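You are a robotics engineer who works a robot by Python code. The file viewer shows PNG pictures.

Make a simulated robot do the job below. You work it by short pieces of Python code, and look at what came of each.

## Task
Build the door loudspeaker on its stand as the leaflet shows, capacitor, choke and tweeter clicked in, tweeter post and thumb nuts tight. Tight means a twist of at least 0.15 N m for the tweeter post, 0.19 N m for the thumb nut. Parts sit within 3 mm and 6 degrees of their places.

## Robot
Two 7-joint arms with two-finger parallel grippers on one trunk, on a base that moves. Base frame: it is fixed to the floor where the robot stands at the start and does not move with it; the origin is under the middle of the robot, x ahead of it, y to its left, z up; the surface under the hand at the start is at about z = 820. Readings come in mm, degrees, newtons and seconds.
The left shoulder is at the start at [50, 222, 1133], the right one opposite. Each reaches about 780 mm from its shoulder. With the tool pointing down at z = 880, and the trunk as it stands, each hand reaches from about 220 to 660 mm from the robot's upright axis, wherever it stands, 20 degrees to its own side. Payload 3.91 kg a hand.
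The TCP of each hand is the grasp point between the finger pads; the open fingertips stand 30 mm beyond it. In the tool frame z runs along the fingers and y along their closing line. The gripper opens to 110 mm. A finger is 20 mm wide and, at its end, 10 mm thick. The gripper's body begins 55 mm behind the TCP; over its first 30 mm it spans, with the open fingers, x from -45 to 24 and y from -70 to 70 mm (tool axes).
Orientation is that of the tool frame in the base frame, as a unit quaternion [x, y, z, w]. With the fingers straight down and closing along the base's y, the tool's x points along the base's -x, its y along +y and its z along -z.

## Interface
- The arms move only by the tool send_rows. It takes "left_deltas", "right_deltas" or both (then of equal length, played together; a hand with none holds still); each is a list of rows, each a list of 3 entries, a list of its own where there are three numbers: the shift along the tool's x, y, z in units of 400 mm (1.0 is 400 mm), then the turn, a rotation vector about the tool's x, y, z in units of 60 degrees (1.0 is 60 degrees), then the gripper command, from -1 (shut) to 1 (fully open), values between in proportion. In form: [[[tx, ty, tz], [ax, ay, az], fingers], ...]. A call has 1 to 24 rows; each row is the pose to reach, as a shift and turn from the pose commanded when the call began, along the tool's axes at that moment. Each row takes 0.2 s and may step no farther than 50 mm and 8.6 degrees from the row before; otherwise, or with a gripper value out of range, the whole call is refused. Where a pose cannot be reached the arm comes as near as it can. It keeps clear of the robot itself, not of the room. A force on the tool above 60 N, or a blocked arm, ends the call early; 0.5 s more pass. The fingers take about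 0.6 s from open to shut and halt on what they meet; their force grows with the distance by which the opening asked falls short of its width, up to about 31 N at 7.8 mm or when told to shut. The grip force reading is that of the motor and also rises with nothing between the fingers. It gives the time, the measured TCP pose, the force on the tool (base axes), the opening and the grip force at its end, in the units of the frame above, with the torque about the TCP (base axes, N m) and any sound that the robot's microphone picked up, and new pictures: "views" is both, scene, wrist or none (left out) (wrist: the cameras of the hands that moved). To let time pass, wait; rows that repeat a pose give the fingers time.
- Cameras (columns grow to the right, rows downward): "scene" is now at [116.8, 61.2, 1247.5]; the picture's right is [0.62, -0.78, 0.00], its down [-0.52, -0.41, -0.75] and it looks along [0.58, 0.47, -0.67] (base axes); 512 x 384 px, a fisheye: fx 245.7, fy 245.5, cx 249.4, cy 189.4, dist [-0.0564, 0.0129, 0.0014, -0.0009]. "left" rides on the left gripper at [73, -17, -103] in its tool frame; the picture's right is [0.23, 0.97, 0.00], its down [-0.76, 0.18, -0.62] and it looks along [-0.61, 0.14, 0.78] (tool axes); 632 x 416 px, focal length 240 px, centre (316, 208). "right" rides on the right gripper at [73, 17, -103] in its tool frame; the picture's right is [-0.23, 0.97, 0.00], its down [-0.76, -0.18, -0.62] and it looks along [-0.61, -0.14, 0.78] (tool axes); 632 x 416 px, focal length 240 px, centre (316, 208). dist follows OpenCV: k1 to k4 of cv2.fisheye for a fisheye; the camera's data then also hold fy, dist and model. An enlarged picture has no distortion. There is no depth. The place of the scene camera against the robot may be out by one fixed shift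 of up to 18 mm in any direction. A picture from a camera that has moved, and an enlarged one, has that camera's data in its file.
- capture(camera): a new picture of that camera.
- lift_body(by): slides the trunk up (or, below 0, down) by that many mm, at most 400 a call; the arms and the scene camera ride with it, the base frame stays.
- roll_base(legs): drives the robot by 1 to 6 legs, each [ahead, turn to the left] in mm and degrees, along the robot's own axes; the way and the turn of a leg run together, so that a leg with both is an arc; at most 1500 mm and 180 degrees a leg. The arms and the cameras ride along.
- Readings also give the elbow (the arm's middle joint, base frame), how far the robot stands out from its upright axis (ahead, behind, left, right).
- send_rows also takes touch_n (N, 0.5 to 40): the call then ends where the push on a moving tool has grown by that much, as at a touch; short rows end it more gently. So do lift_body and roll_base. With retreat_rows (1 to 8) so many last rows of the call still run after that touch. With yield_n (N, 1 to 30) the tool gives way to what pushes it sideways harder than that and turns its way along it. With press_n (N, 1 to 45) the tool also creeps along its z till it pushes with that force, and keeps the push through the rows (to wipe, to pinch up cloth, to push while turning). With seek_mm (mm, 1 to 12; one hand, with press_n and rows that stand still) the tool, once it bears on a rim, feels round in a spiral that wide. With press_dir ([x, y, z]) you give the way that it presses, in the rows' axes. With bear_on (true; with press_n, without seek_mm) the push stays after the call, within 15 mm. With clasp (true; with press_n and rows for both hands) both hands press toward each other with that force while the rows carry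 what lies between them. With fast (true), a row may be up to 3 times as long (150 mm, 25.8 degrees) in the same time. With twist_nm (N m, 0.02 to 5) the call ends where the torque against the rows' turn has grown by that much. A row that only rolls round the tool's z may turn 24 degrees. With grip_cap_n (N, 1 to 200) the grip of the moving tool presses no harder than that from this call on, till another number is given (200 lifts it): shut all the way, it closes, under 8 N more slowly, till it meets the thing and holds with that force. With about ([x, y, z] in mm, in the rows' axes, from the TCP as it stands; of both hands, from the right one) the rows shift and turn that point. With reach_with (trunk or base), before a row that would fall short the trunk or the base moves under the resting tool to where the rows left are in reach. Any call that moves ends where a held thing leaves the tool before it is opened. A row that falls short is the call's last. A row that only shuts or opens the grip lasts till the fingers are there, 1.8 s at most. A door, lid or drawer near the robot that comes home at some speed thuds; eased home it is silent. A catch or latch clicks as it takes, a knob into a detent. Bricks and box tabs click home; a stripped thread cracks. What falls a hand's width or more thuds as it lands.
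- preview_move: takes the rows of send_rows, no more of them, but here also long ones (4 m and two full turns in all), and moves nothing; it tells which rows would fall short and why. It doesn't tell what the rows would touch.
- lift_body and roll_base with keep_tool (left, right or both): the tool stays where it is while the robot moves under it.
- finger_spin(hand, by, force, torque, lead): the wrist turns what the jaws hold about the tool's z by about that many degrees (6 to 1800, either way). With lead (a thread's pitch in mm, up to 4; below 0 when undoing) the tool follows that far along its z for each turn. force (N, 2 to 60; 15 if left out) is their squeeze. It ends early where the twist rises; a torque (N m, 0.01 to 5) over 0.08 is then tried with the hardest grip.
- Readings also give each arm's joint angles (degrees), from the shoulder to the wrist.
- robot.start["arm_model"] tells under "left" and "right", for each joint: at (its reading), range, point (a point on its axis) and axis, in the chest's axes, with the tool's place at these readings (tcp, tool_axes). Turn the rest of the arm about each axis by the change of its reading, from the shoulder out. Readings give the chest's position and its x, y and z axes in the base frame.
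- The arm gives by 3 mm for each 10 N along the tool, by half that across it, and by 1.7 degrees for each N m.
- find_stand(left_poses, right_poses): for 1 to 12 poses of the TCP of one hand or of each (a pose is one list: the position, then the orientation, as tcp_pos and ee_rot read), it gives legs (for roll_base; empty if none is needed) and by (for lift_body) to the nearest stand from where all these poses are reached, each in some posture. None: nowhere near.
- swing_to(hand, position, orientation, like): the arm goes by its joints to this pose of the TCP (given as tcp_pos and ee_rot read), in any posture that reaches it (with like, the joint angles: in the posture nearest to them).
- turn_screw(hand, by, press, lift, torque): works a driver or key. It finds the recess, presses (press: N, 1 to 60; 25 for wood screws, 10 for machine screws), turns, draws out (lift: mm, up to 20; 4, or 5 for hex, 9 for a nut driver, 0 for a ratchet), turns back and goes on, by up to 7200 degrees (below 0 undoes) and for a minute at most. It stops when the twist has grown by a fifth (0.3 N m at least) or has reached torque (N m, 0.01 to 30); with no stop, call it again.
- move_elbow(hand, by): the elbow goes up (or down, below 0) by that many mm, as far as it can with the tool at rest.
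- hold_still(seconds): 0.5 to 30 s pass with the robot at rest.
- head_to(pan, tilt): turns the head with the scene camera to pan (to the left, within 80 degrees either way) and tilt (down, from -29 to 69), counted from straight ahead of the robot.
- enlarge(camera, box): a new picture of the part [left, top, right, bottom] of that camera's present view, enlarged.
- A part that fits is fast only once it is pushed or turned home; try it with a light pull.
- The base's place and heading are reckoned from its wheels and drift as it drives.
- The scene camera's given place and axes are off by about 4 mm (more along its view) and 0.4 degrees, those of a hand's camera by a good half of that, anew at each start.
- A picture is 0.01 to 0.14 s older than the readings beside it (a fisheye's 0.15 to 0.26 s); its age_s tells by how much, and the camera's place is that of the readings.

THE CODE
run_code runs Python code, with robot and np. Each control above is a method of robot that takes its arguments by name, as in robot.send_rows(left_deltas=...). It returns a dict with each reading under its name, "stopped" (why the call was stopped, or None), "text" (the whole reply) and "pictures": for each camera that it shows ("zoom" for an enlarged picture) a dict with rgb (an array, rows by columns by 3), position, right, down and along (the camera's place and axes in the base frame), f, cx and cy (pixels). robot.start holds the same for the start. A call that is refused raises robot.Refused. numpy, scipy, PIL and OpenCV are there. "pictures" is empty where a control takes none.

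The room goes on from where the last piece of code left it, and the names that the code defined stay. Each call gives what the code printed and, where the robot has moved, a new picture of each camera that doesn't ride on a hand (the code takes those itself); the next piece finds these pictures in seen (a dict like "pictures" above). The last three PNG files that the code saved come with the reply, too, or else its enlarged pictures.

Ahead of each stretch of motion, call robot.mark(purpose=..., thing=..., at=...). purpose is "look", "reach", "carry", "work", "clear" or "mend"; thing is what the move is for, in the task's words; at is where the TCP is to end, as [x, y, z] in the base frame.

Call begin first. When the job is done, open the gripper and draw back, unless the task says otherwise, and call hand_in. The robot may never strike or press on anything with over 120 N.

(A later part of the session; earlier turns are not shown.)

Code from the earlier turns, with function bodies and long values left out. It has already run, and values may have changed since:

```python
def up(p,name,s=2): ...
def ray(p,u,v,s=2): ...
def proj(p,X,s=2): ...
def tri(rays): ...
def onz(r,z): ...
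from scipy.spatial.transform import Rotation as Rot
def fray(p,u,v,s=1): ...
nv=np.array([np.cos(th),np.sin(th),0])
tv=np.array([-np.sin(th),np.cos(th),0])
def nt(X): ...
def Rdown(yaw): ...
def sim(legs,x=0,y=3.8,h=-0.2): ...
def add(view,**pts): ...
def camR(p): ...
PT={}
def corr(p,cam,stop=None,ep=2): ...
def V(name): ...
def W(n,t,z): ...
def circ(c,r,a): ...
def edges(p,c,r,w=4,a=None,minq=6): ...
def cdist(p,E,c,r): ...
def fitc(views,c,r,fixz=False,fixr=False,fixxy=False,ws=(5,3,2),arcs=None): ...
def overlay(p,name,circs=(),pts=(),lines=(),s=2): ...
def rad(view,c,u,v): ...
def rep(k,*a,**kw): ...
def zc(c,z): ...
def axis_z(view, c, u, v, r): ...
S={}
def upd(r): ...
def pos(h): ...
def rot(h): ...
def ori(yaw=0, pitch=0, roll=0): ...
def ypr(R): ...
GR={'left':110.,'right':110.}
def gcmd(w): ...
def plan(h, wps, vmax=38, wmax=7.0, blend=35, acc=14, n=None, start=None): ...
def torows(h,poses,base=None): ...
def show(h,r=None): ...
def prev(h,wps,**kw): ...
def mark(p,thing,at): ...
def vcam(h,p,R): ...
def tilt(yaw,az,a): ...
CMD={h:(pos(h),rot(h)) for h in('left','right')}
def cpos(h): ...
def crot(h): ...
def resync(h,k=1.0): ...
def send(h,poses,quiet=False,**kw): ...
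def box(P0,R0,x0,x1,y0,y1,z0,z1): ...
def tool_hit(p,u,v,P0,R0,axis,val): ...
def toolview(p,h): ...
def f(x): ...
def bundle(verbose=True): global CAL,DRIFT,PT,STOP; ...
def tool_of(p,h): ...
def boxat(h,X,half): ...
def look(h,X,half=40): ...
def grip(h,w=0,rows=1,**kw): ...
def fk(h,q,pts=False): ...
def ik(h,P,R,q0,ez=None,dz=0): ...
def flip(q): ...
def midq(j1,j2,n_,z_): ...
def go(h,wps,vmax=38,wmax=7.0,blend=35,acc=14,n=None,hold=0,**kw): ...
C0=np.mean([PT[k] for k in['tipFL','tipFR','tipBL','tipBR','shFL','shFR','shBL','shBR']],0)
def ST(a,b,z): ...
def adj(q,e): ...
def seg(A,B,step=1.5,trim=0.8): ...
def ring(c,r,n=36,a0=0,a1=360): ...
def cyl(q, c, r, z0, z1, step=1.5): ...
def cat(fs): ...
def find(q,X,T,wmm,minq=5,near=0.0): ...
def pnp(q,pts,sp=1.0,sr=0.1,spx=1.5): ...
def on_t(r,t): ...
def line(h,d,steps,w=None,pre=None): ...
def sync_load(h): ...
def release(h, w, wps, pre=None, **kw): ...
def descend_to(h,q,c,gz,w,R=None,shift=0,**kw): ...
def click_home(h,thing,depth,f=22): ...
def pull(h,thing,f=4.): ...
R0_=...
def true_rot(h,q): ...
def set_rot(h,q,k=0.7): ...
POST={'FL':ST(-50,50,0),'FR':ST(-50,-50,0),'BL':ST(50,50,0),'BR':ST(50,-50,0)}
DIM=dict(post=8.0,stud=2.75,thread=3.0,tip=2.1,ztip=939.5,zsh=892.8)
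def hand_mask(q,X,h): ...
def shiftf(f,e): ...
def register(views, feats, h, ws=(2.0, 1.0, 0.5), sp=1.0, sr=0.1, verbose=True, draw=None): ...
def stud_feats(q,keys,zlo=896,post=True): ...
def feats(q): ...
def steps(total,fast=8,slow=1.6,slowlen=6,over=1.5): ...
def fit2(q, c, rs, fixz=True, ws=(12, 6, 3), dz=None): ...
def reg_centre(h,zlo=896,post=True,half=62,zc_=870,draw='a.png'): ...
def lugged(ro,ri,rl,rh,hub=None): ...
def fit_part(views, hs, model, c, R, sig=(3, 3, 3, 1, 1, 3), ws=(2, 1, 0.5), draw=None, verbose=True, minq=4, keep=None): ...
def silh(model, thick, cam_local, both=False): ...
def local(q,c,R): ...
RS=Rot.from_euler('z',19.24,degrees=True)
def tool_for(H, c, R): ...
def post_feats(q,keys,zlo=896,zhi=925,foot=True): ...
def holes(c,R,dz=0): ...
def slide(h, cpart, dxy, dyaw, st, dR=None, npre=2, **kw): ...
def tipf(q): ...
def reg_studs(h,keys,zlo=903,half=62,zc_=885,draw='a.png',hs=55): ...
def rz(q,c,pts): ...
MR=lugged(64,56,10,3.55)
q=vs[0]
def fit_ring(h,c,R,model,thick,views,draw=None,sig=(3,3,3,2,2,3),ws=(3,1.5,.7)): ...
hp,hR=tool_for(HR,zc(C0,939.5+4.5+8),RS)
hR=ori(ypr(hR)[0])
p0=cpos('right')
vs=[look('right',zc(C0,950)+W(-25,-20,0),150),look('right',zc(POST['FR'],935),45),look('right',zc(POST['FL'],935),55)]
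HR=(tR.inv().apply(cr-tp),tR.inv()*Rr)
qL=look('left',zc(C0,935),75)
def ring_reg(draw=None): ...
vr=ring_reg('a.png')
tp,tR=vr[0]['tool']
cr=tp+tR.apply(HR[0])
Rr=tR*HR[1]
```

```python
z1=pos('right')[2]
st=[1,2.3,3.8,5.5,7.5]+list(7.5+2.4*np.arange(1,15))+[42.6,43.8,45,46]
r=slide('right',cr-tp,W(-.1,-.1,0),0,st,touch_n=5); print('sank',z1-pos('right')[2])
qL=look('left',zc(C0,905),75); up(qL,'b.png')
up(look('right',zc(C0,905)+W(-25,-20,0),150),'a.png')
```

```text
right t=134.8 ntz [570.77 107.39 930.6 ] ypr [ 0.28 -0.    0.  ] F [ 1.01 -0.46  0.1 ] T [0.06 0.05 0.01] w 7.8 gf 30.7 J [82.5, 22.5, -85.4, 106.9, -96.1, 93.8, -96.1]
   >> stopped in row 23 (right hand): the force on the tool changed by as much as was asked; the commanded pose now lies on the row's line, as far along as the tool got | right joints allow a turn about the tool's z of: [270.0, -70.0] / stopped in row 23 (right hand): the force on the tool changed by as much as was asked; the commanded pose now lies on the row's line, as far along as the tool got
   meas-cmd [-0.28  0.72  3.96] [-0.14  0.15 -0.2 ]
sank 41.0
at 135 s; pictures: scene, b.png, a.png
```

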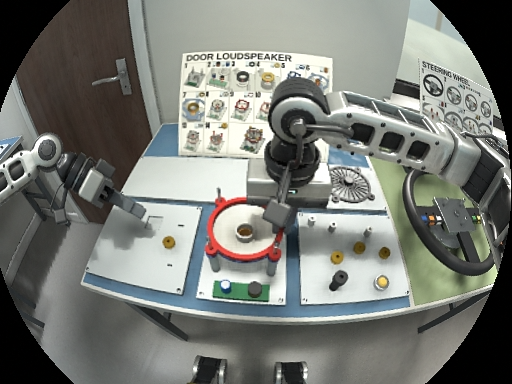

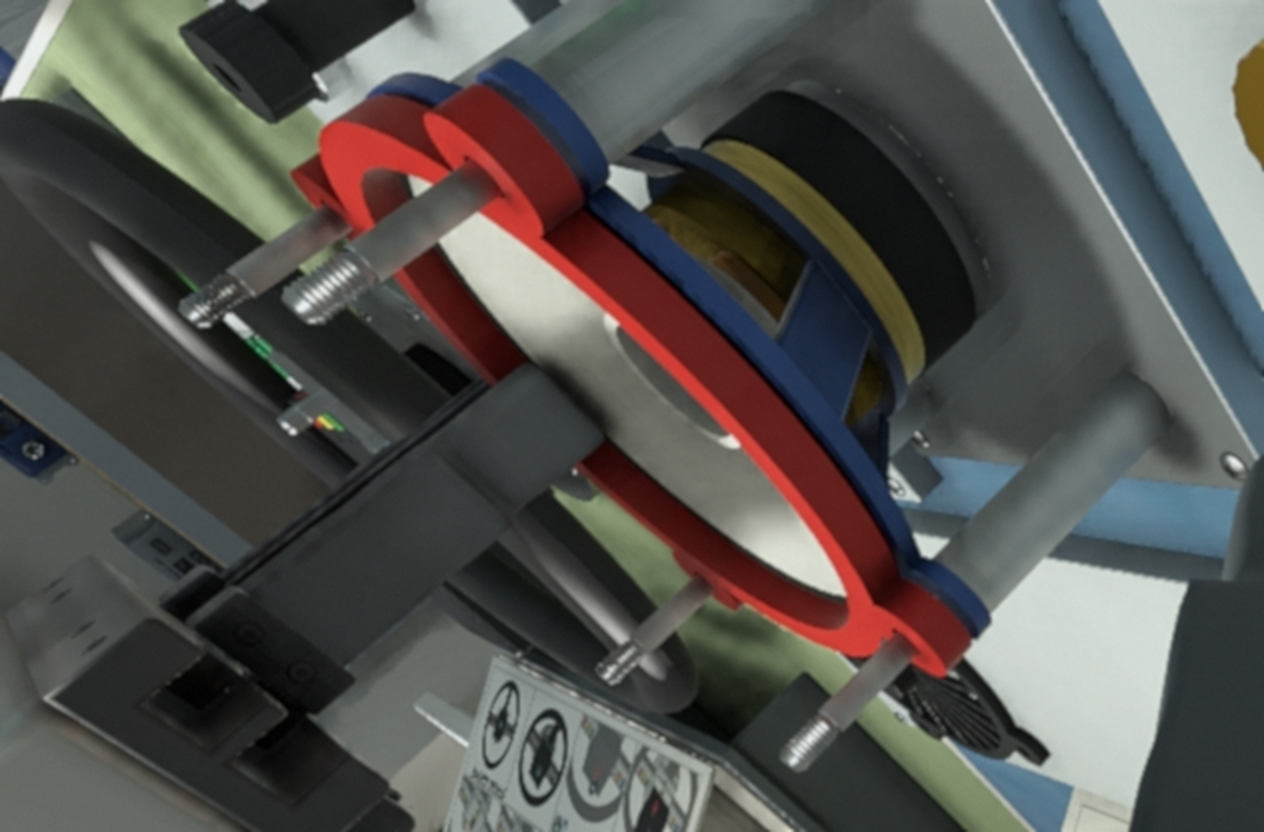

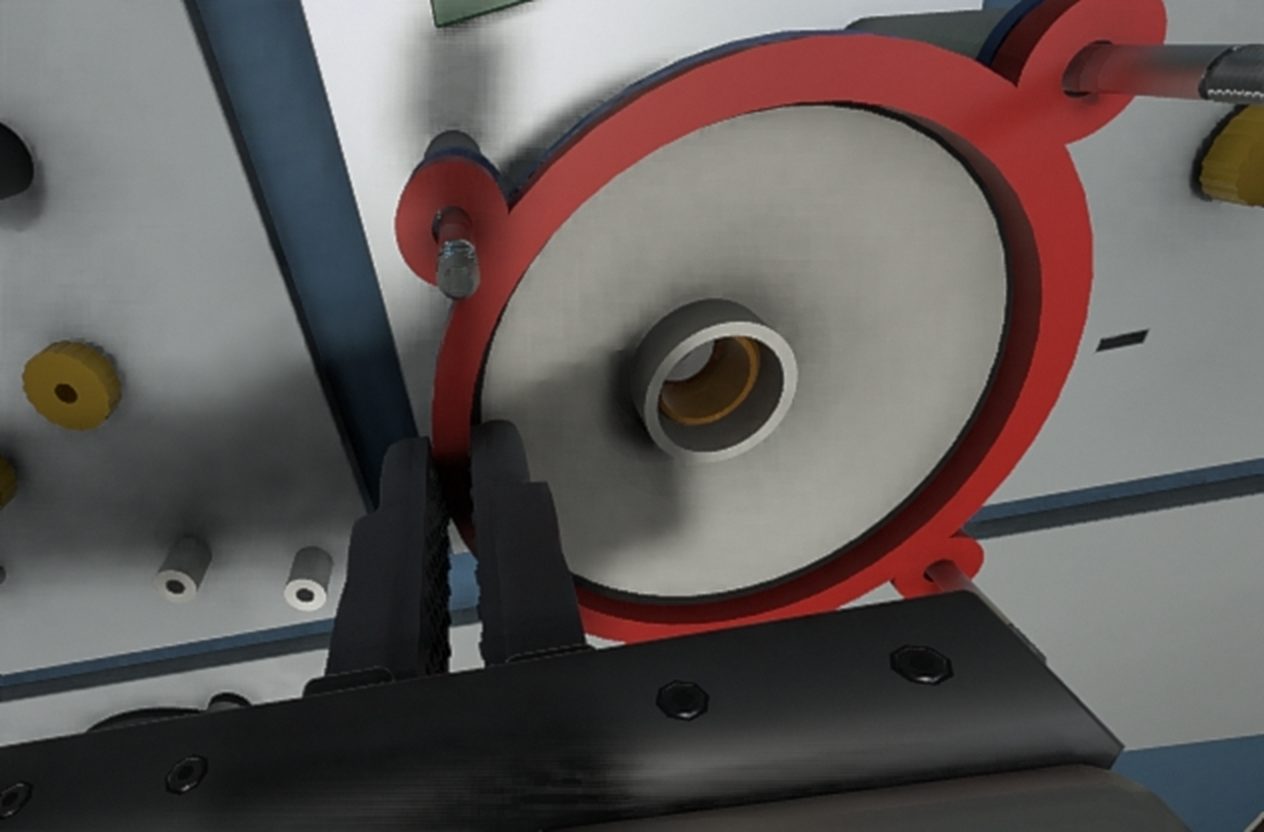

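```python
PO=PT['post']
mark('clear','clamp ring',zc(cpos('right'),950))
r=send('right',[(cpos('right'),crot('right'),19)],quiet=True)
mark('reach','tweeter post',zc(PO,898))
r=go('right',[(zc(cpos('right'),955),R0_,20),(W(545,55,958),R0_,32),(zc(PO,948),R0_,39),(zc(PO,922),R0_,39)],blend=22,hold=1)
q=look('right',PO,36); c,e,n_=fit2(q,PO,[3.6],ws=(16,8,4)); print(nt(c),e,n_,'tool',nt(q['tool'][0]),ypr(q['tool'][1]))
print(fitc([q],c,3.6,fixz=True,ws=(4,3)))
overlay(q,'a.png',[(c,3.6),(c,12.3),(c-[0,0,48.3],8)])
qS=look('scene',zc(C0,900),48); overlay(qS,'b.png',[(zc(C0,906.4),64),(zc(C0,892.6),16.76)])
qL=look('left',zc(C0,905),75); up(qL,'c.png')
```

```text
right t=137.4 ntz [490.61   3.44 921.9 ] ypr [0.04 0.06 0.34] F [ 0.45  0.69 -0.5 ] T [ 0.    0.01 -0.01] w 39.0 gf 0.0 J [78.6, 46.6, -84.6, 134.3, -97.6, 93.1, -92.6]
   >> None | right joints allow a turn about the tool's z of: [270.0, -80.0]
   meas-cmd [-0.66 -0.03 -0.1 ] [0.04 0.06 0.34]
[492.11   3.34 879.4 ] 0.11680496250527406 120 tool [490.24   3.73 921.6 ] [ 0.1  -0.07  0.05]
(array([463.35, 165.81, 879.4 ]), np.float64(3.712376896665821), 0.033165533524231794, 72)
at 137 s; pictures: scene, a.png, b.png, c.png
```

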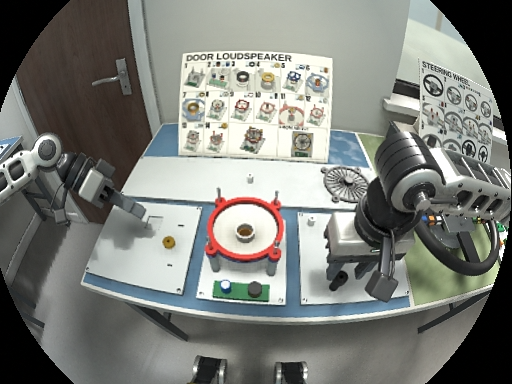

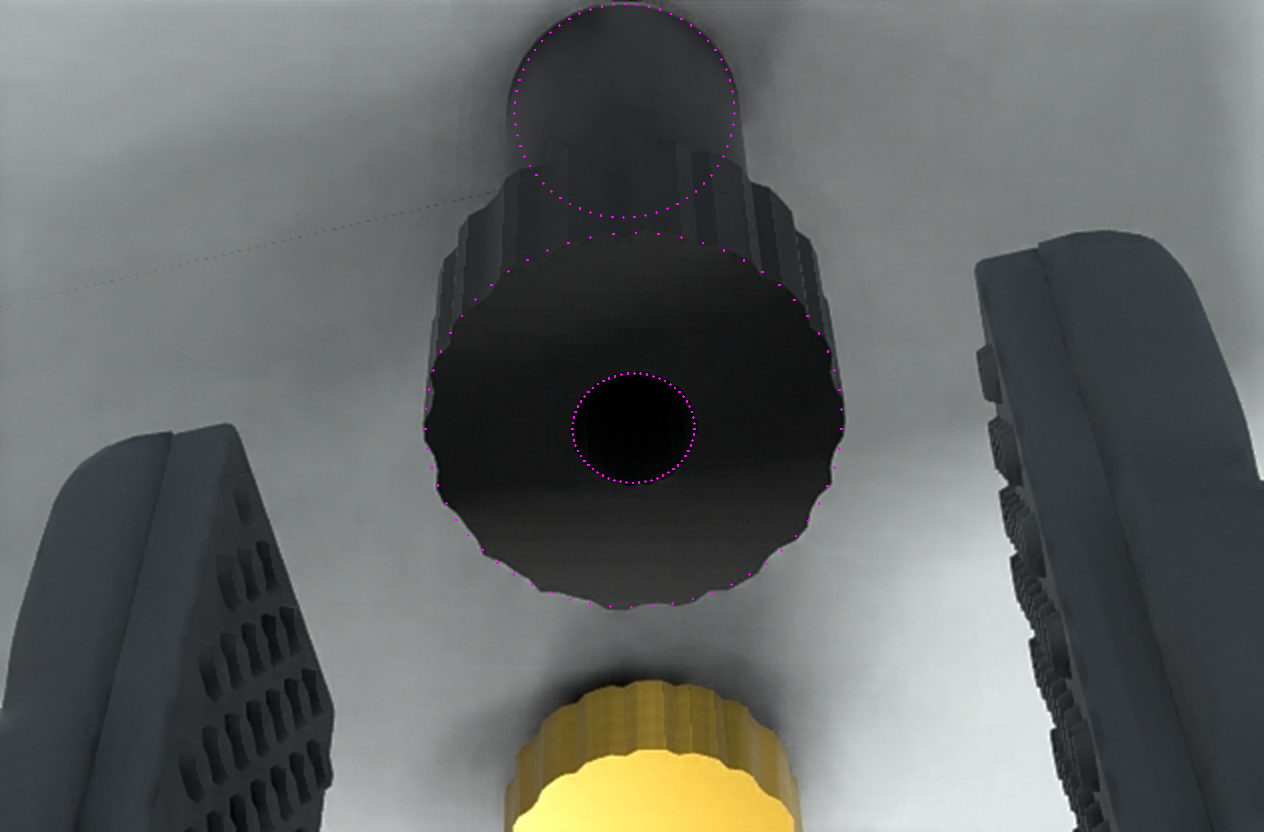

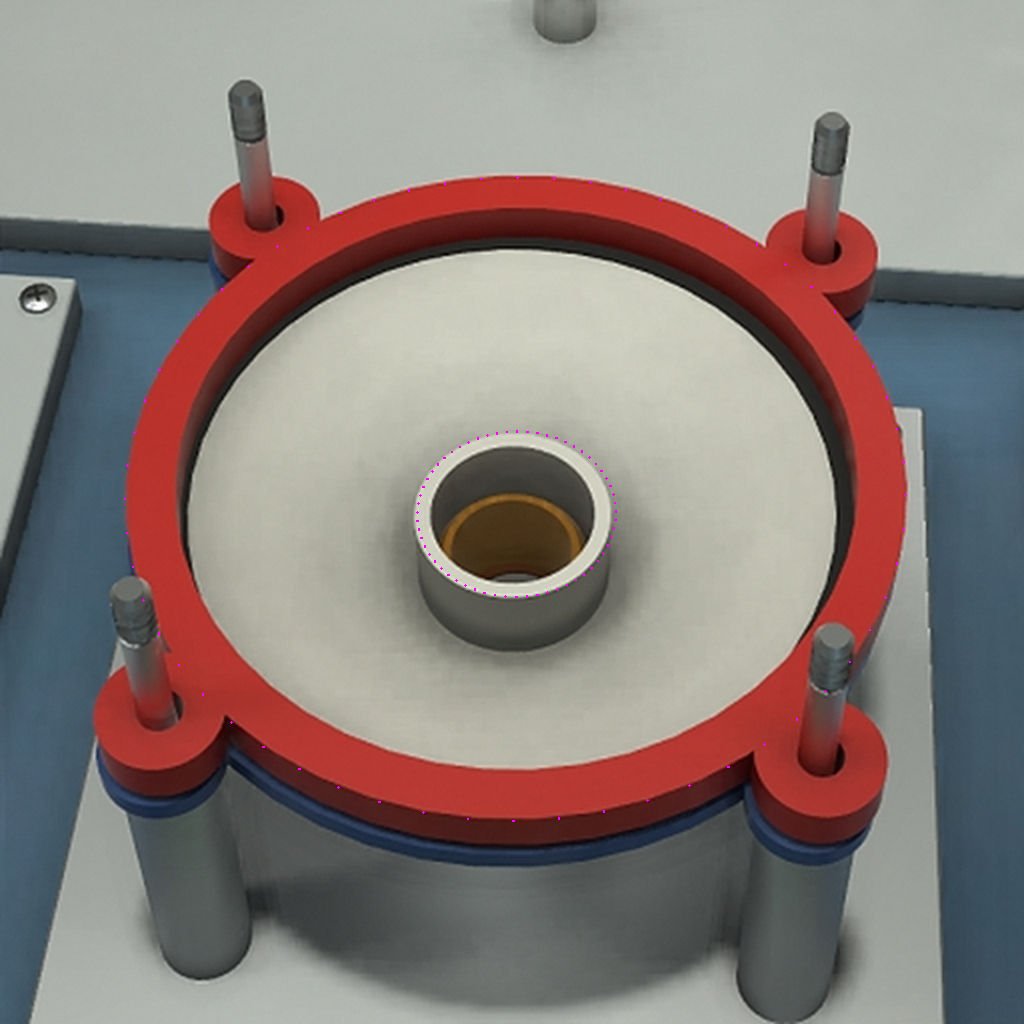

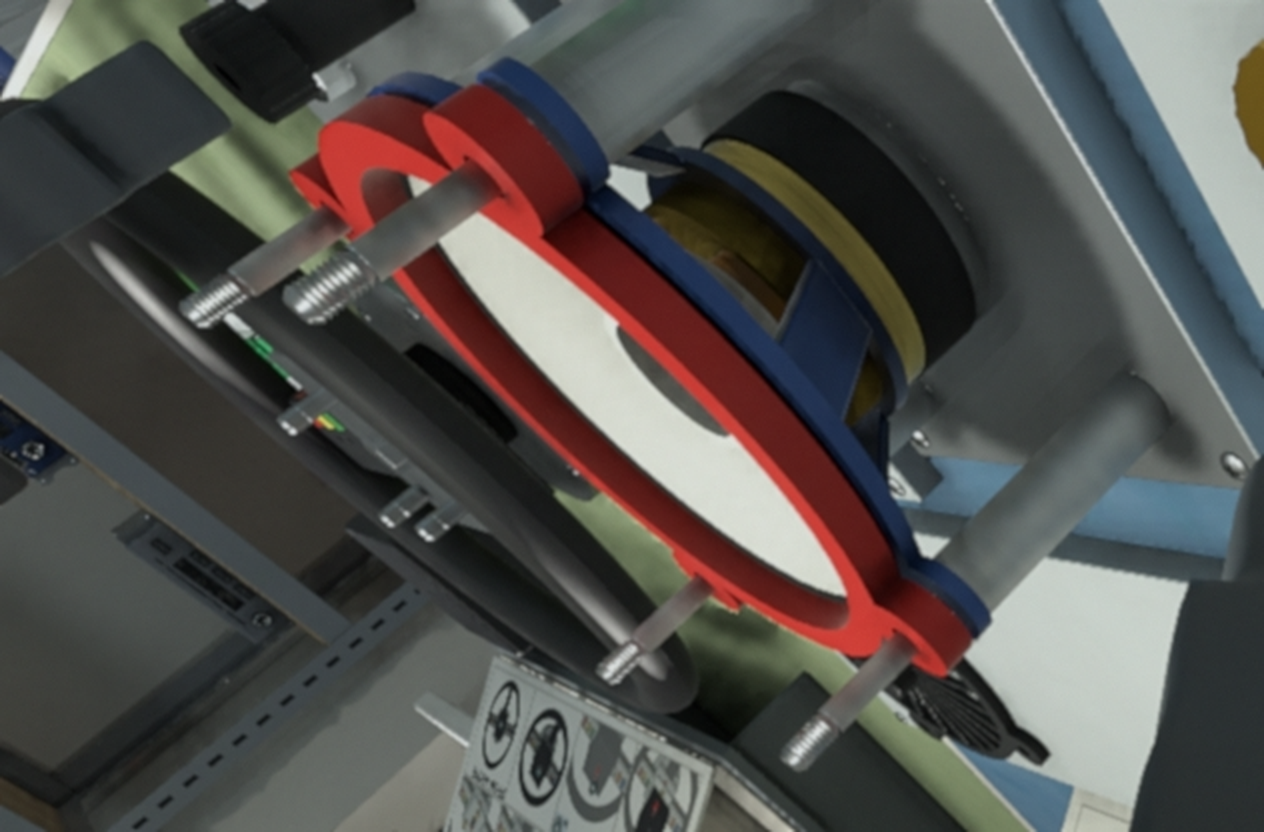

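```python
set_rot('right',q)
r=descend_to('right',q,c,c[2]-11.5+30,36,R0_)
r=grip('right',0)
q=look('right',c-[0,0,15],50); c,e,n_=fit2(q,c,[3.7],ws=(12,6,3)); HELD=q['tool'][1].inv().apply(c-q['tool'][0]); print(nt(c),e,n_,'in tool',HELD,ypr(q['tool'][1]))
overlay(q,'c.png',[(c,3.7),(c,12.3),(c-[0,0,48.3],8.2)])
p0=cpos('right'); hov=zc(C0,953)-np.r_[R0_.apply(HELD)[:2],0]
mark('carry','tweeter post',hov)
r=go('right',[(p0+[0,0,30],),(W(545,55,1003),),(zc(hov,1004)+W(0,-4,0),),(hov,)],blend=26,vmax=32,acc=10,hold=1)
vs=reg_studs('right',['FL','FR'],zlo=910,half=62,zc_=905); q=vs[-1]
c,e,n_=fit2(q,q['tool'][0]+q['tool'][1].apply(HELD),[3.7],ws=(6,4,3)); print('post',nt(c),e,n_,'off',nt(C0-c),ypr(q['tool'][1]))
overlay(q,'a.png',[(c,3.7),(c,12.3),(c-[0,0,48.3],8.2),(zc(C0,892.6),14)])
qL=look('left',zc(C0,910),45); overlay(qL,'b.png',[(c,12.3),(c-[0,0,13],12.3)],lines=[[c,c-[0,0,48]]])
```

```text
right t=138.6 ntz [493.35   4.6  897.1 ] ypr [0.04 0.15 0.21] F [-0.03  0.22  1.4 ] T [ 0.01 -0.01  0.01] w 35.9 gf 0.1 J [75.6, 46.5, -87.1, 132.9, -102.4, 91.1, -93.6]
   >> None | right joints allow a turn about the tool's z of: [270.0, -80.0]
   meas-cmd [ 1.24  1.26 -0.8 ] [0.04 0.15 0.21]
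right t=139.2 ntz [493.41   4.47 897.  ] ypr [-0.07  0.15  0.21] F [-0.48 -0.47  0.5 ] T [0. 0. 0.] w 24.1 gf 30.8 J [75.6, 46.5, -87.1, 132.9, -102.4, 91.1, -93.6]
   >> None | right joints allow a turn about the tool's z of: [270.0, -80.0]
   meas-cmd [ 1.3   1.13 -0.9 ] [-0.07  0.15  0.21]
[491.68   3.08 879.4 ] 0.03881593390457261 120 in tool [ 0.8   0.03 17.98] [ 0.09 -0.08  0.06]
right t=141.9 ntz [570.37 168.88 952.8 ] ypr [ 0.04 -0.    0.  ] F [-0.66  0.23 -0.5 ] T [0.03 0.01 0.01] w 24.1 gf 30.7 J [85.9, 10.9, -84.9, 98.0, -93.3, 94.9, -92.9]
   >> None | right joints allow a turn about the tool's z of: [270.0, -80.0]
   meas-cmd [ 0.02  0.77 -0.2 ] [0.04 0.   0.  ]
reg right [-0.07  0.6  -1.58] [0.02 0.02 0.08] {'0FLsa': (9, 0.04), '0FLsb': (10, 0.05), '0FLta': (8, -0.1), '0FLtb': (8, 0.1), '0FLtip': (20, -0.02), '1FRsa': (10, 0.02), '1FRsb': (9, 0.01), '1FRta': (8, 0.02), '1FRtb': (8, 0.02), '1FRtip': (20, 0.02)}
post [569.12 168.04 933.98] 0.04931373841412201 81 off [   0.43    0.1  -933.98] [ 0.13 -0.09 -0.18]
at 142 s; pictures: scene, c.png, a.png, b.png
```

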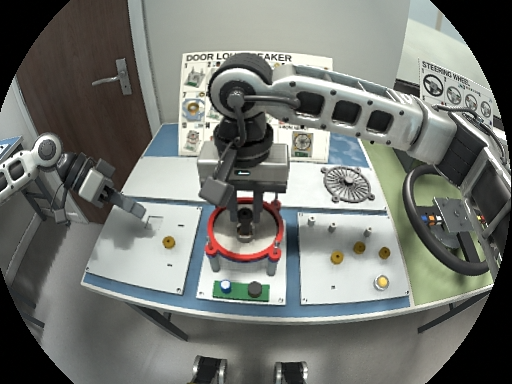

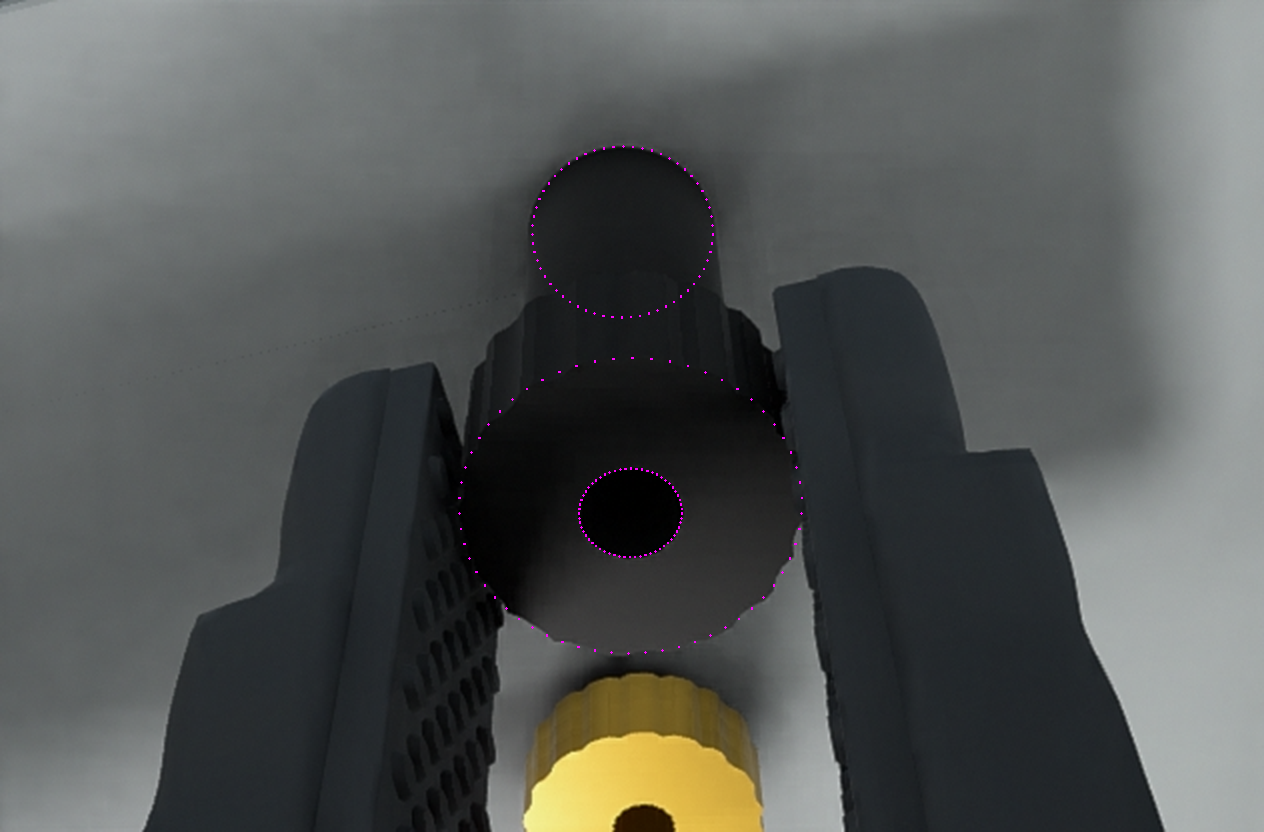

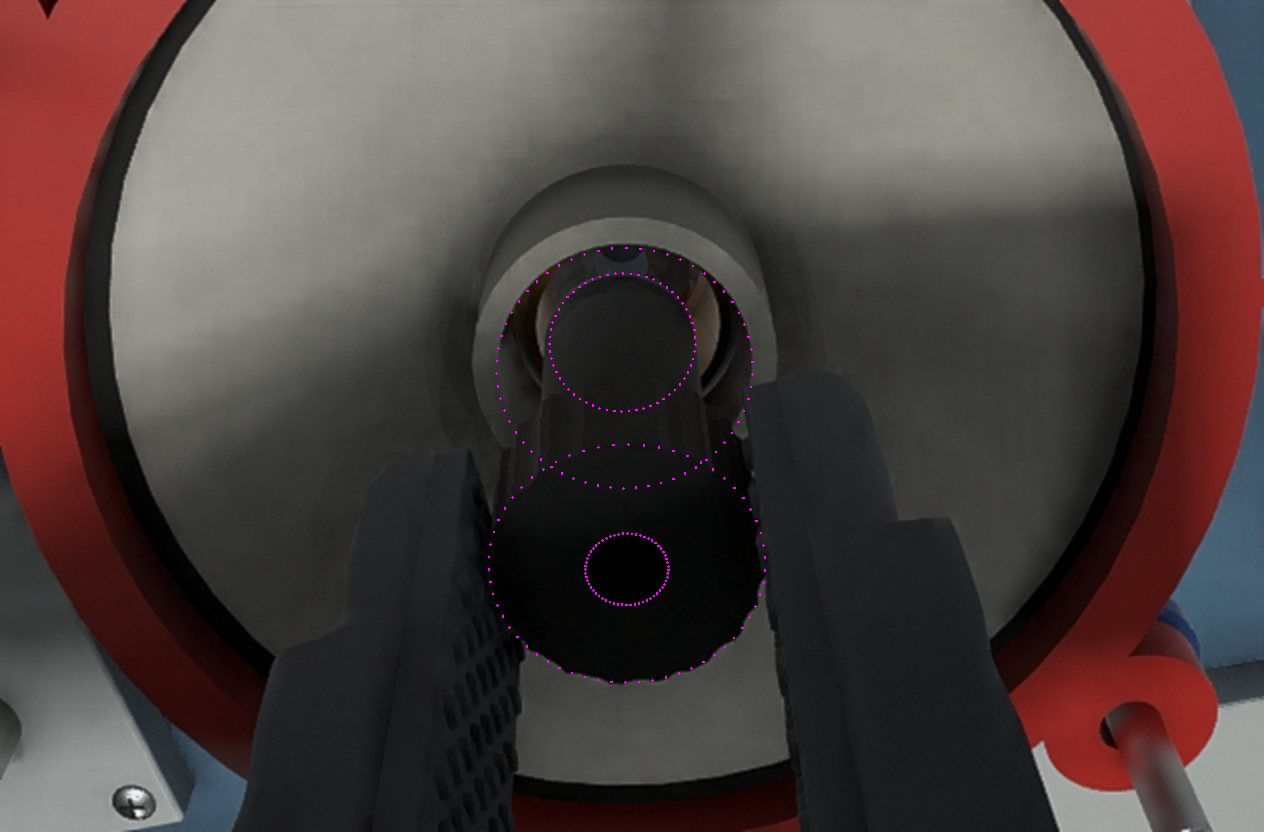

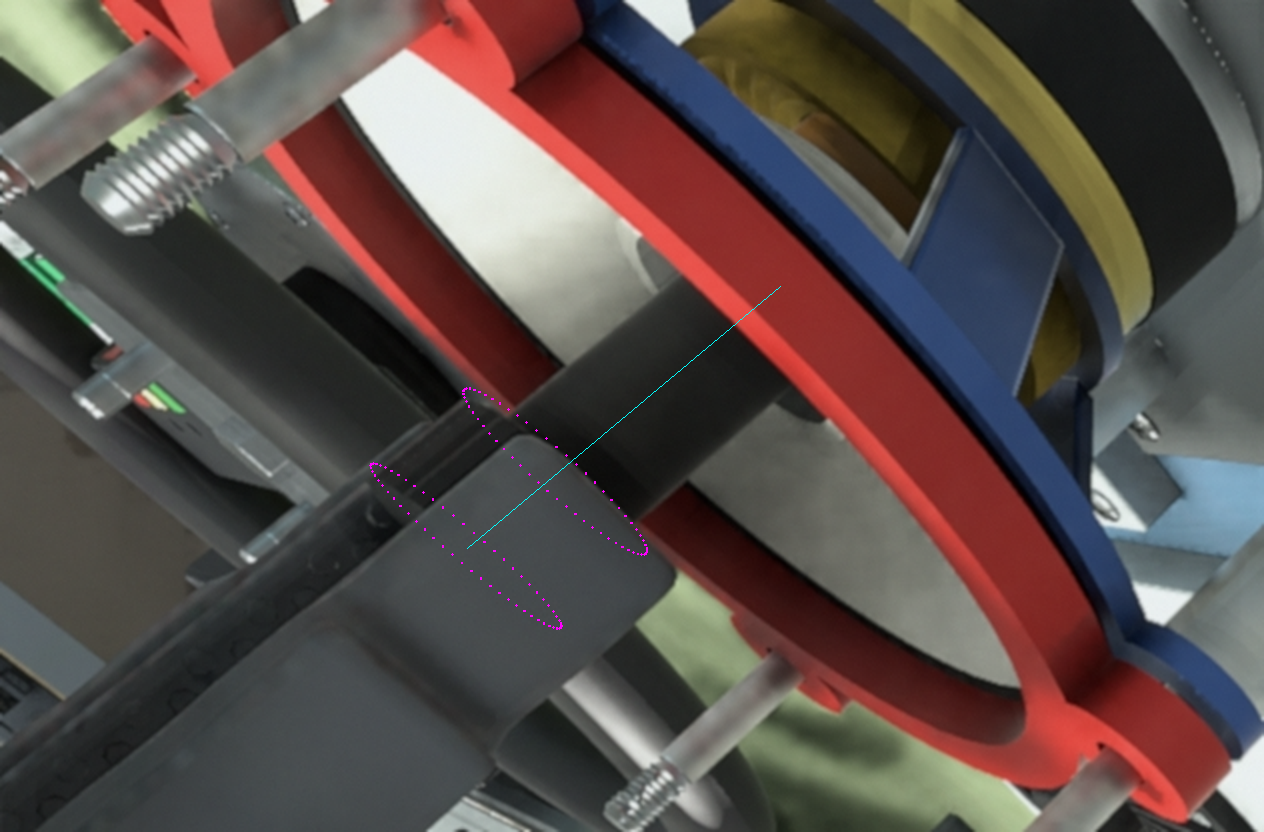

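```python
import inspect
print(nt(pos('right')), nt(cpos('right')), ypr(rot('right')), HELD, GR)
print({k:(v if not isinstance(v,dict) else '...') for k,v in S.items() if k not in('text',)})
```

```text
[570.37 168.88 952.8 ] [570.35 168.11 953.  ] [ 0.04 -0.    0.  ] [ 0.8   0.03 17.98] {'left': np.float64(16.0), 'right': np.float64(0.0)}
{'stopped': None, 'clock': 141.9, 'left_tcp_pos': [420.0, 555.2, 923.6], 'left_ee_rot': [0.127, 0.93, -0.273, 0.209], 'left_wrist_force': [0.3, 0.7, 0.2], 'left_torque': [-0.02, 0.01, 0.0], 'left_grip_width': 16.0, 'left_gripper_force': 0.0, 'left_joint angles': [56.5, 77.4, -66.3, 112.7, 113.0, -58.3, -12.0], 'left_elbow': [75.6, 713.2, 1100.1], 'right_tcp_pos': [482.5, 347.9, 952.8], 'right_ee_rot': [-0.168, 0.986, 0.0, 0.0], 'right_wrist_force': [-0.7, 0.0, -0.5], 'right_torque': [0.03, 0.02, 0.01], 'right_grip_width': 24.1, 'right_gripper_force': 30.7, 'right_joint angles': [85.9, 10.9, -84.9, 98.0, -93.3, 94.9, -92.9], 'right_elbow': [545.2, 66.1, 1120.6], 'trunk travel left (down, up)': [-381.0, 101.0], 'robot x, y, heading': [131.4, 192.8, 19.9], 'stands out': [439.0, 293.0, 573.0, 309.0], 'chest position': [132.2, 193.3, 1138.1], 'chest axes': [[0.9413, 0.3375, -0.0001], [-0.3375, 0.9413, 0.0], [0.0001, 0.0, 1.0]], 'head pan, tilt': [3.9, 46.0], "right joints allow a turn about the tool's z of": [270.0, -80.0], "left joints allow a turn about the tool's z of": [160.0, -180.0], 'left_mean force': [0.26, -0.1, -0.01], 'right_mean force': [-0.31, 0.05, 0.47], 'left hand out of reach, approached as far as the arm can': 'row 5 (row 5: joint 1, 2 at its end (1 is at the shoulder); short by 21.0 mm and 0.0 degrees)', 'stopped in row 9 (left hand)': "the force on the tool changed by as much as was asked; the commanded pose now lies on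 the row's line, as far along as the tool got", 'heard': 'snap', 'stopped in row 10 (left hand)': "the force on the tool changed by as much as was asked; the commanded pose now lies on the row's line, as far along as the tool got", 'stopped in row 11 (left hand)': "the force on the tool changed by as much as was asked; the commanded pose now lies on the row's line, as far along as the tool got", 'stopped in row 3 (left hand)': "the force on the tool changed by as much as was asked; the commanded pose now lies on the row's line, as far along as the tool got", 'stopped in row 23 (right hand)': "the force on the tool changed by as much as was asked; the commanded pose now lies on the row's line, as far along as the tool got"}
at 142 s; pictures: none, as the robot has not moved
```

```python
h='right'
mark('carry','tweeter post',W(570.3,168.2,934))
r=slide(h,crot(h).apply(HELD),W(0.43,0.1,0)-W(0,0,0),0,[2.5,5.5,8.5,11,13],touch_n=4)
vs=reg_studs(h,['FL','FR'],zlo=910,half=30,zc_=921,draw=None)
q=vs[-1]
top=q['tool'][0]+q['tool'][1].apply(HELD)
print(nt(top))
x,e,n_=fit2(q,zc(C0,921),[3.7],ws=(8,4,2)); print(nt(x)-nt(zc(C0,921)),e,n_)
overlay(q,'a.png',circs=[(x,3.7),(x,12.3)],s=1)
ql=look('left',zc(C0,905),45); up(ql,'b.png')
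```

```text
right t=143.3 ntz [571.28 168.45 940.7 ] ypr [-0.07 -0.13 -0.09] F [-0.41  0.04 -0.4 ] T [-0.06 -0.02  0.  ] w 24.1 gf 30.5 J [84.8, 11.0, -86.0, 97.7, -94.6, 93.8, -93.2]
   >> None | right joints allow a turn about the tool's z of: [270.0, -70.0]
   meas-cmd [0.5  0.24 0.7 ] [-0.07 -0.13 -0.09]
reg right [ 0.27  0.12 -0.79] [ 0.  -0.   0.1] {'0FLsa': (9, 0.01), '0FLsb': (10, 0.05), '0FLta': (8, -0.1), '0FLtb': (8, 0.11), '0FLtip': (20, -0.01), '1FRsa': (10, 0.04), '1FRsb': (9, 0.02), '1FRta': (8, -0.01), '1FRtb': (8, 0.1), '1FRtip': (20, 0.01)}
[570.37 167.92 921.26]
[ 1.05 -0.23  0.  ] 0.04893209232667051 111
at 143 s; pictures: scene, a.png, b.png
```

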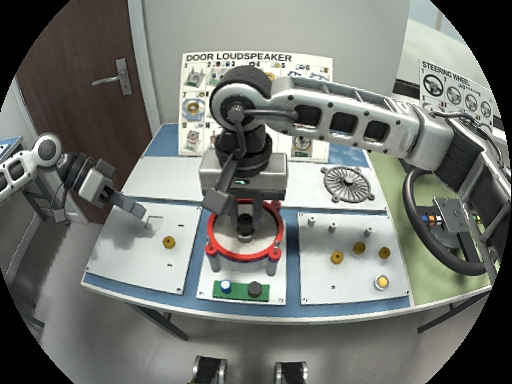

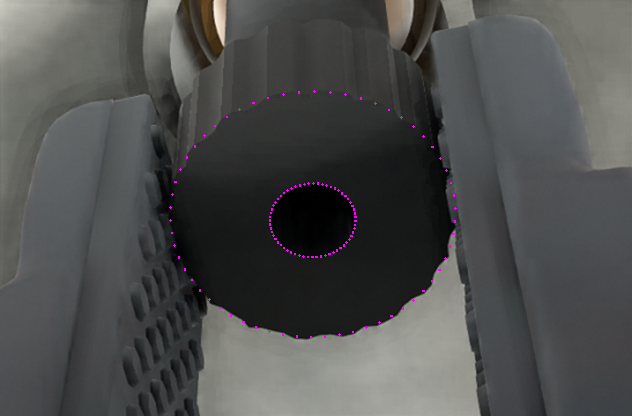

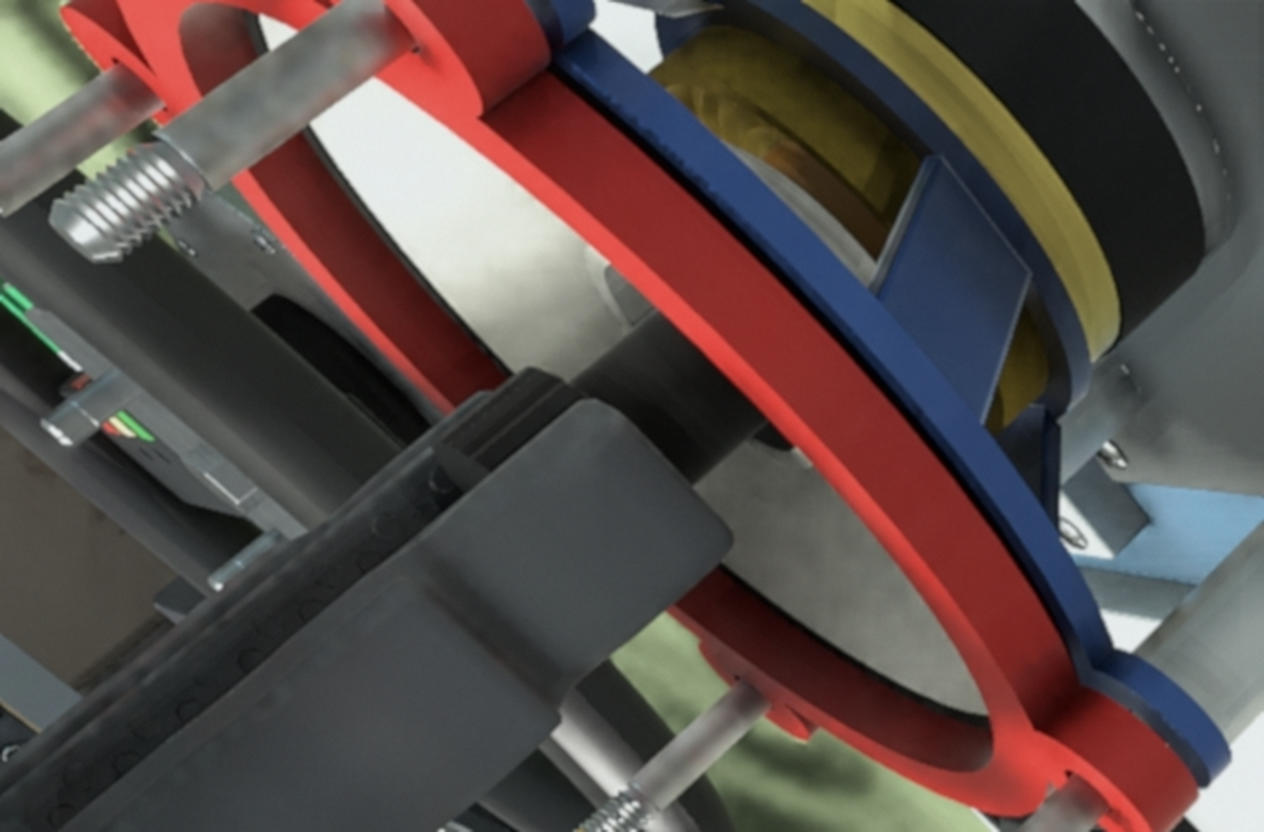

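```python
mark('carry','tweeter post',W(570.4,168.2,931))
r=slide(h,crot(h).apply(HELD),W(-0.7,0.2,0)-W(0,0,0),0,[0.7,1.5,2.5,3.5,4.5,5.5,6.5,7.5,8.5,9.5,10.5,11.5],touch_n=3)
vs=reg_studs(h,['FL','FR'],zlo=910,half=30,zc_=915,draw=None)
q=vs[-1]
top=q['tool'][0]+q['tool'][1].apply(HELD)
print(nt(top))
x,e,n_=fit2(q,zc(C0,top[2]),[3.7],ws=(8,4,2)); print(nt(x)-nt(zc(C0,0)),e,n_)
overlay(q,'a.png',circs=[(x,3.7),(x,12.3)],s=1)
```

```text
right t=146.1 ntz [570.53 167.23 930.7 ] ypr [-0.07 -0.    0.  ] F [-0.04 -0.41 -0.4 ] T [0.03 0.01 0.02] w 24.1 gf 31.8 J [83.9, 11.0, -86.7, 97.8, -95.5, 93.0, -93.1]
   >> stopped in row 12 (right hand): the force on the tool changed by as much as was asked; the commanded pose now lies on the row's line, as far along as the tool got | right joints allow a turn about the tool's z of: [270.0, -70.0] / stopped in row 12 (right hand): the force on the tool changed by as much as was asked; the commanded pose now lies on the row's line, as far along as the tool got
   meas-cmd [ 0.45 -1.18  2.2 ] [-0.07  0.    0.  ]
reg right [ 0.42 -1.45 -1.64] [-0.02 -0.01  0.02] {'0FLsa': (10, 0.02), '0FLsb': (10, 0.02), '0FLta': (8, -0.12), '0FLtb': (8, 0.06), '0FLtip': (20, -0.02), '1FRsa': (10, -0.01), '1FRsb': (10, 0.01), '1FRta': (8, -0.04), '1FRtb': (8, 0.09), '1FRtip': (19, -0.02)}
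[569.57 168.18 912.66]
[  0.01   0.07 912.66] 0.047437063052103046 118
at 146 s; pictures: scene, a.png
```

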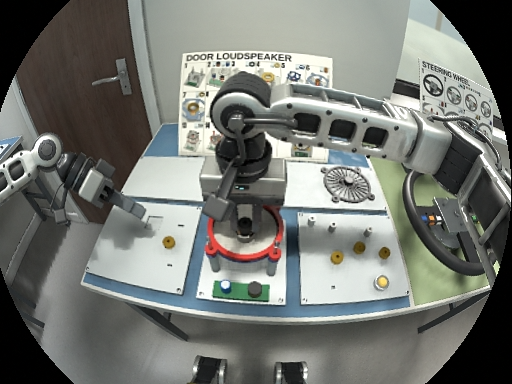

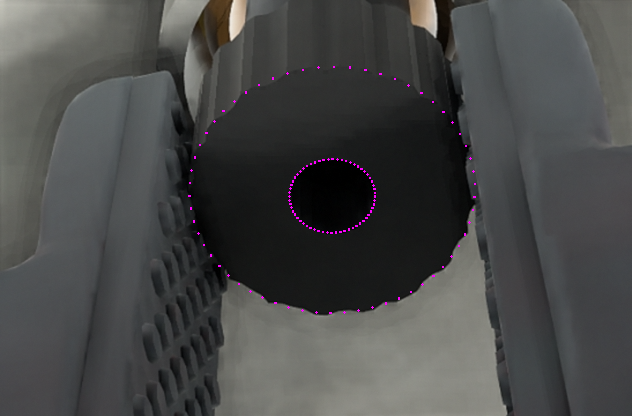

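```python
mark('work','tweeter post',W(570.0,168.2,929.5))
rows=[[[0,0,0],[0,0,0],-1]]+[[[0,0,0],[0,0,a/60],-1] for a in [12,34,58,82,106,130,154,178,202,224,240]]
try:
    r=upd(robot.send_rows(right_deltas=rows,views='none',press_n=4,twist_nm=0.2,about=[0.8,0.03,18.0]))
    show(h,r); resync(h)
except robot.Refused as e: print('refused',e)
```

```text
right t=149.3 ntz [569.73 168.25 930.6 ] ypr [119.95   0.15  -0.07] F [ 0.95 -0.01  4.  ] T [-0.01  0.01  0.06] w 24.1 gf 31.2 J [75.1, 9.9, -77.4, 98.1, -103.4, 101.6, 145.8]
   >> None | right joints allow a turn about the tool's z of: [30.0, -320.0]
at 149 s; pictures: scene
```

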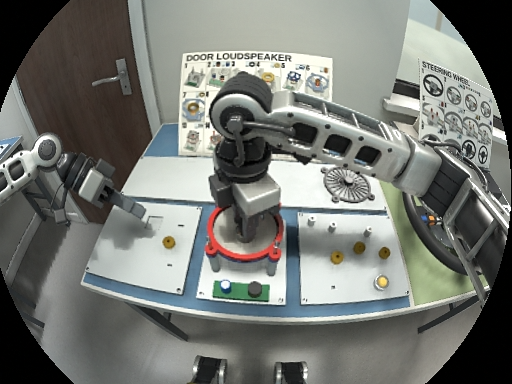

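```python
p=robot.capture(camera='right')['pictures']['right']; up(p,'b.png')
vs=reg_studs(h,['BR','FR'],zlo=910,half=30,zc_=912,draw='c.png')
q=vs[-1]
top=q['tool'][0]+q['tool'][1].apply(HELD)
print(nt(top), nt(q['tool'][0]))
x,e,n_=fit2(q,zc(C0,top[2]),[3.7],ws=(8,4,2)); print(nt(x)-nt(zc(C0,0)),e,n_)
overlay(q,'a.png',circs=[(x,3.7),(x,12.3)],s=1)
```

```text
reg right [-1.25 -0.77 -1.15] [-0.02  0.    0.11] {'0BRsa': (10, 0.09), '0BRsb': (7, 0.02), '0BRta': (8, -0.05), '0BRtb': (8, 0.04), '0BRtip': (20, 0.03), '1FRsa': (10, 0.02), '1FRsb': (10, 0.03), '1FRta': (6, -0.05), '1FRtb': (6, 0.11), '1FRtip': (20, -0.02)}
[569.54 168.04 911.93] [569.14 168.76 929.91]
[ -0.04  -0.07 911.93] 0.045146669132304806 120
at 149 s; pictures: b.png, c.png, a.png
```

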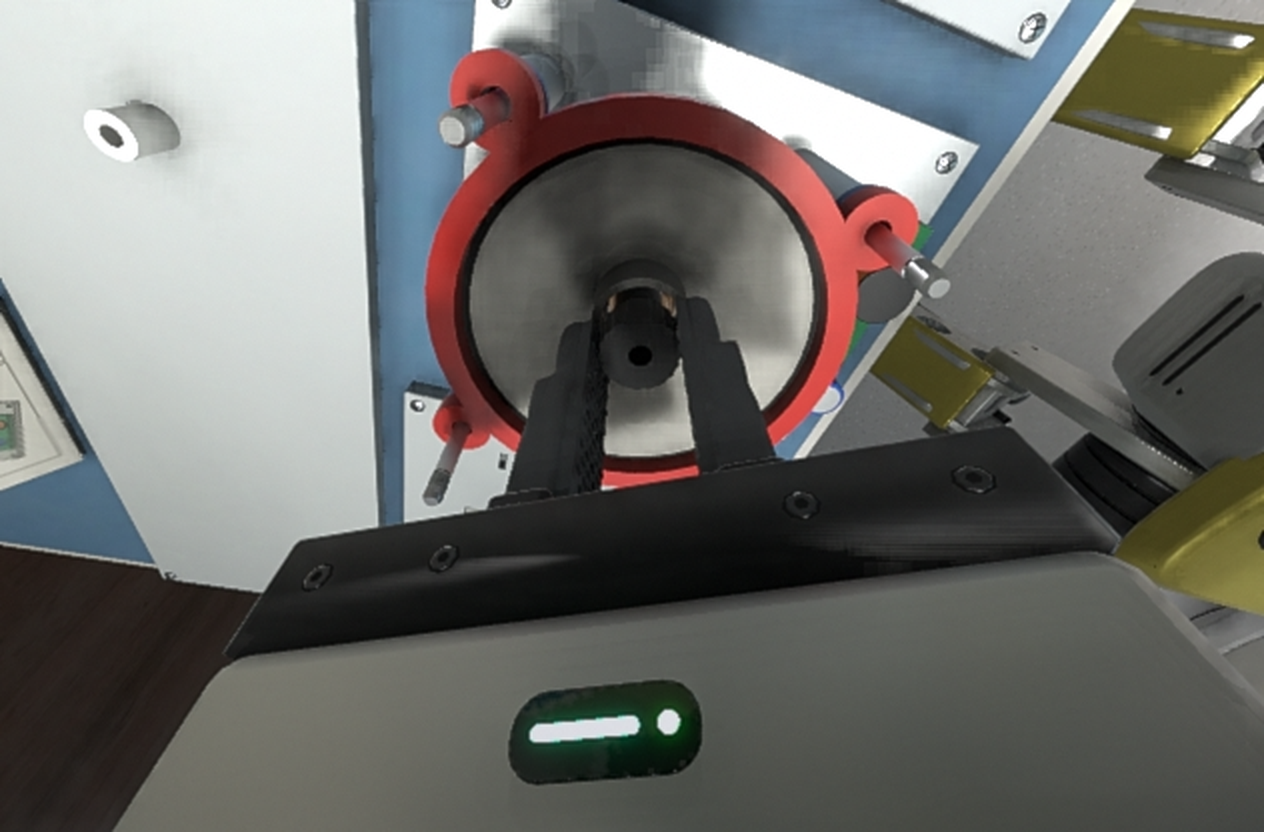

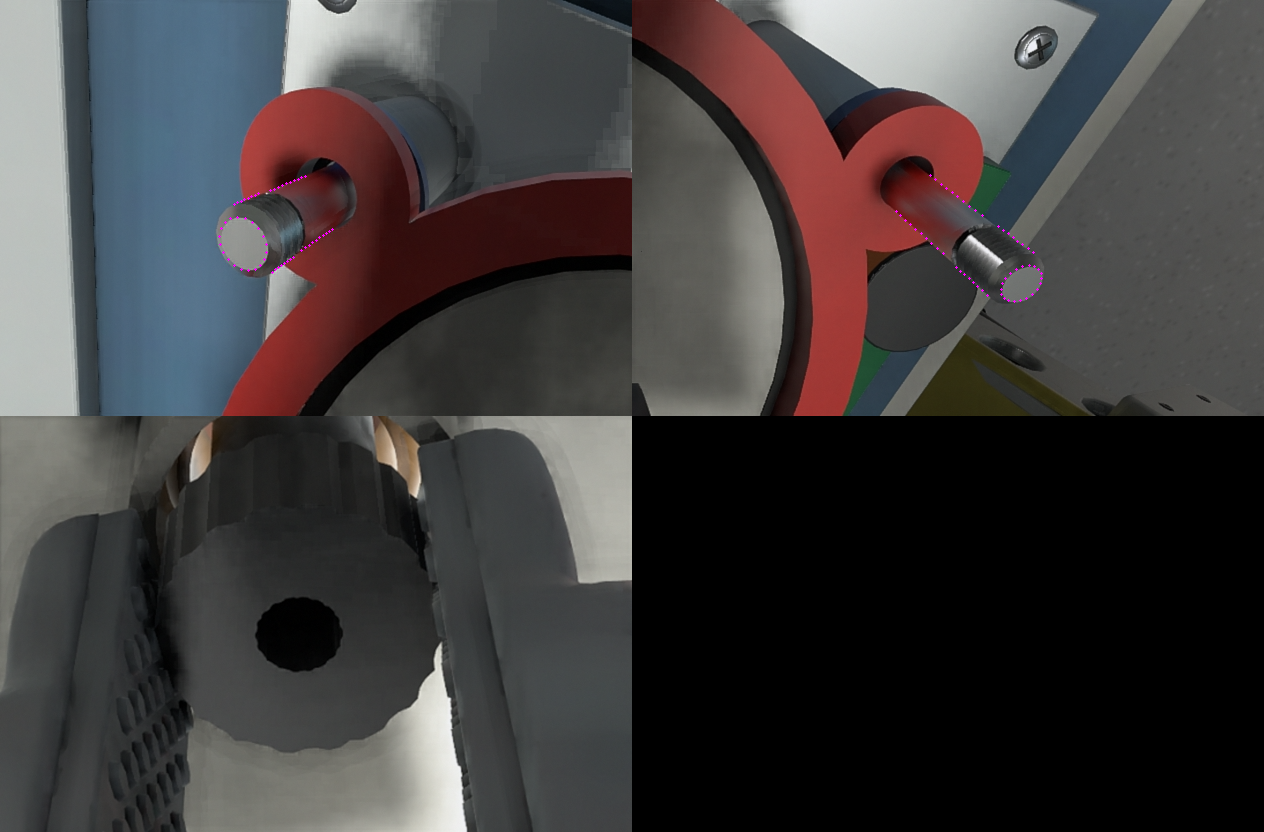

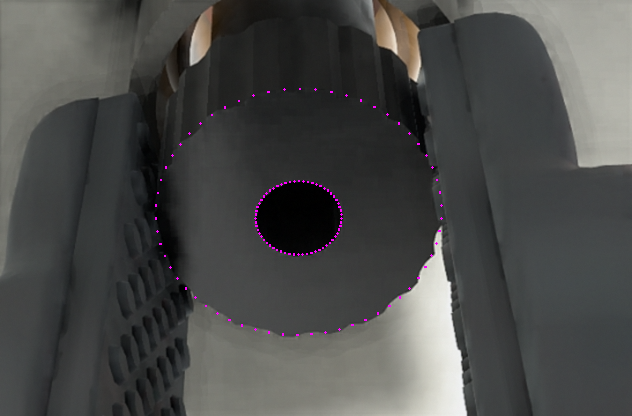

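```python
mark('work','tweeter post',W(569.6,168.2,927))
sh=[0.8/400,0.03/400,-1.3/400]; g=gcmd(32)
rows=[[[0,0,-0.6/400],[0,0,0],g],[sh,[0,0,0],g]]+[[sh,[0,0,-a/60],g] for a in [12,34,58,82,106,130,154,178,202,224,240]]
r=upd(robot.send_rows(right_deltas=rows,views='none')); show(h,r); resync(h); GR[h]=32
vs=reg_studs(h,['FL','FR'],zlo=910,half=30,zc_=912,draw=None)
q=vs[-1]; print(nt(q['tool'][0]))
x,e,n_=fit2(q,zc(C0,911.9),[3.7],ws=(8,4,2)); print(nt(x)-nt(zc(C0,0)),e,n_)
overlay(q,'a.png',circs=[(x,3.7),(x,12.3)],s=1)
```

```text
right t=153.0 ntz [569.99 169.01 930.3 ] ypr [ 0.26  0.09 -0.13] F [-0.45 -0.69  0.9 ] T [-0.01  0.   -0.01] w 32.0 gf 0.1 J [85.8, 11.1, -89.0, 98.0, -94.2, 90.9, -92.9]
   >> None | right joints allow a turn about the tool's z of: [270.0, -80.0]
reg right [-0.23  0.42 -1.02] [0.01 0.01 0.03] {'0FLsa': (10, 0.02), '0FLsb': (10, 0.01), '0FLta': (8, -0.06), '0FLtb': (8, 0.07), '0FLtip': (20, -0.01), '1FRsa': (10, 0.02), '1FRsb': (9, 0.02), '1FRta': (8, -0.06), '1FRtb': (8, 0.07), '1FRtip': (18, -0.02)}
[570.17 168.4  929.17]
[  0.01  -0.01 911.9 ] 0.04311944313379534 113
at 153 s; pictures: scene, a.png
```

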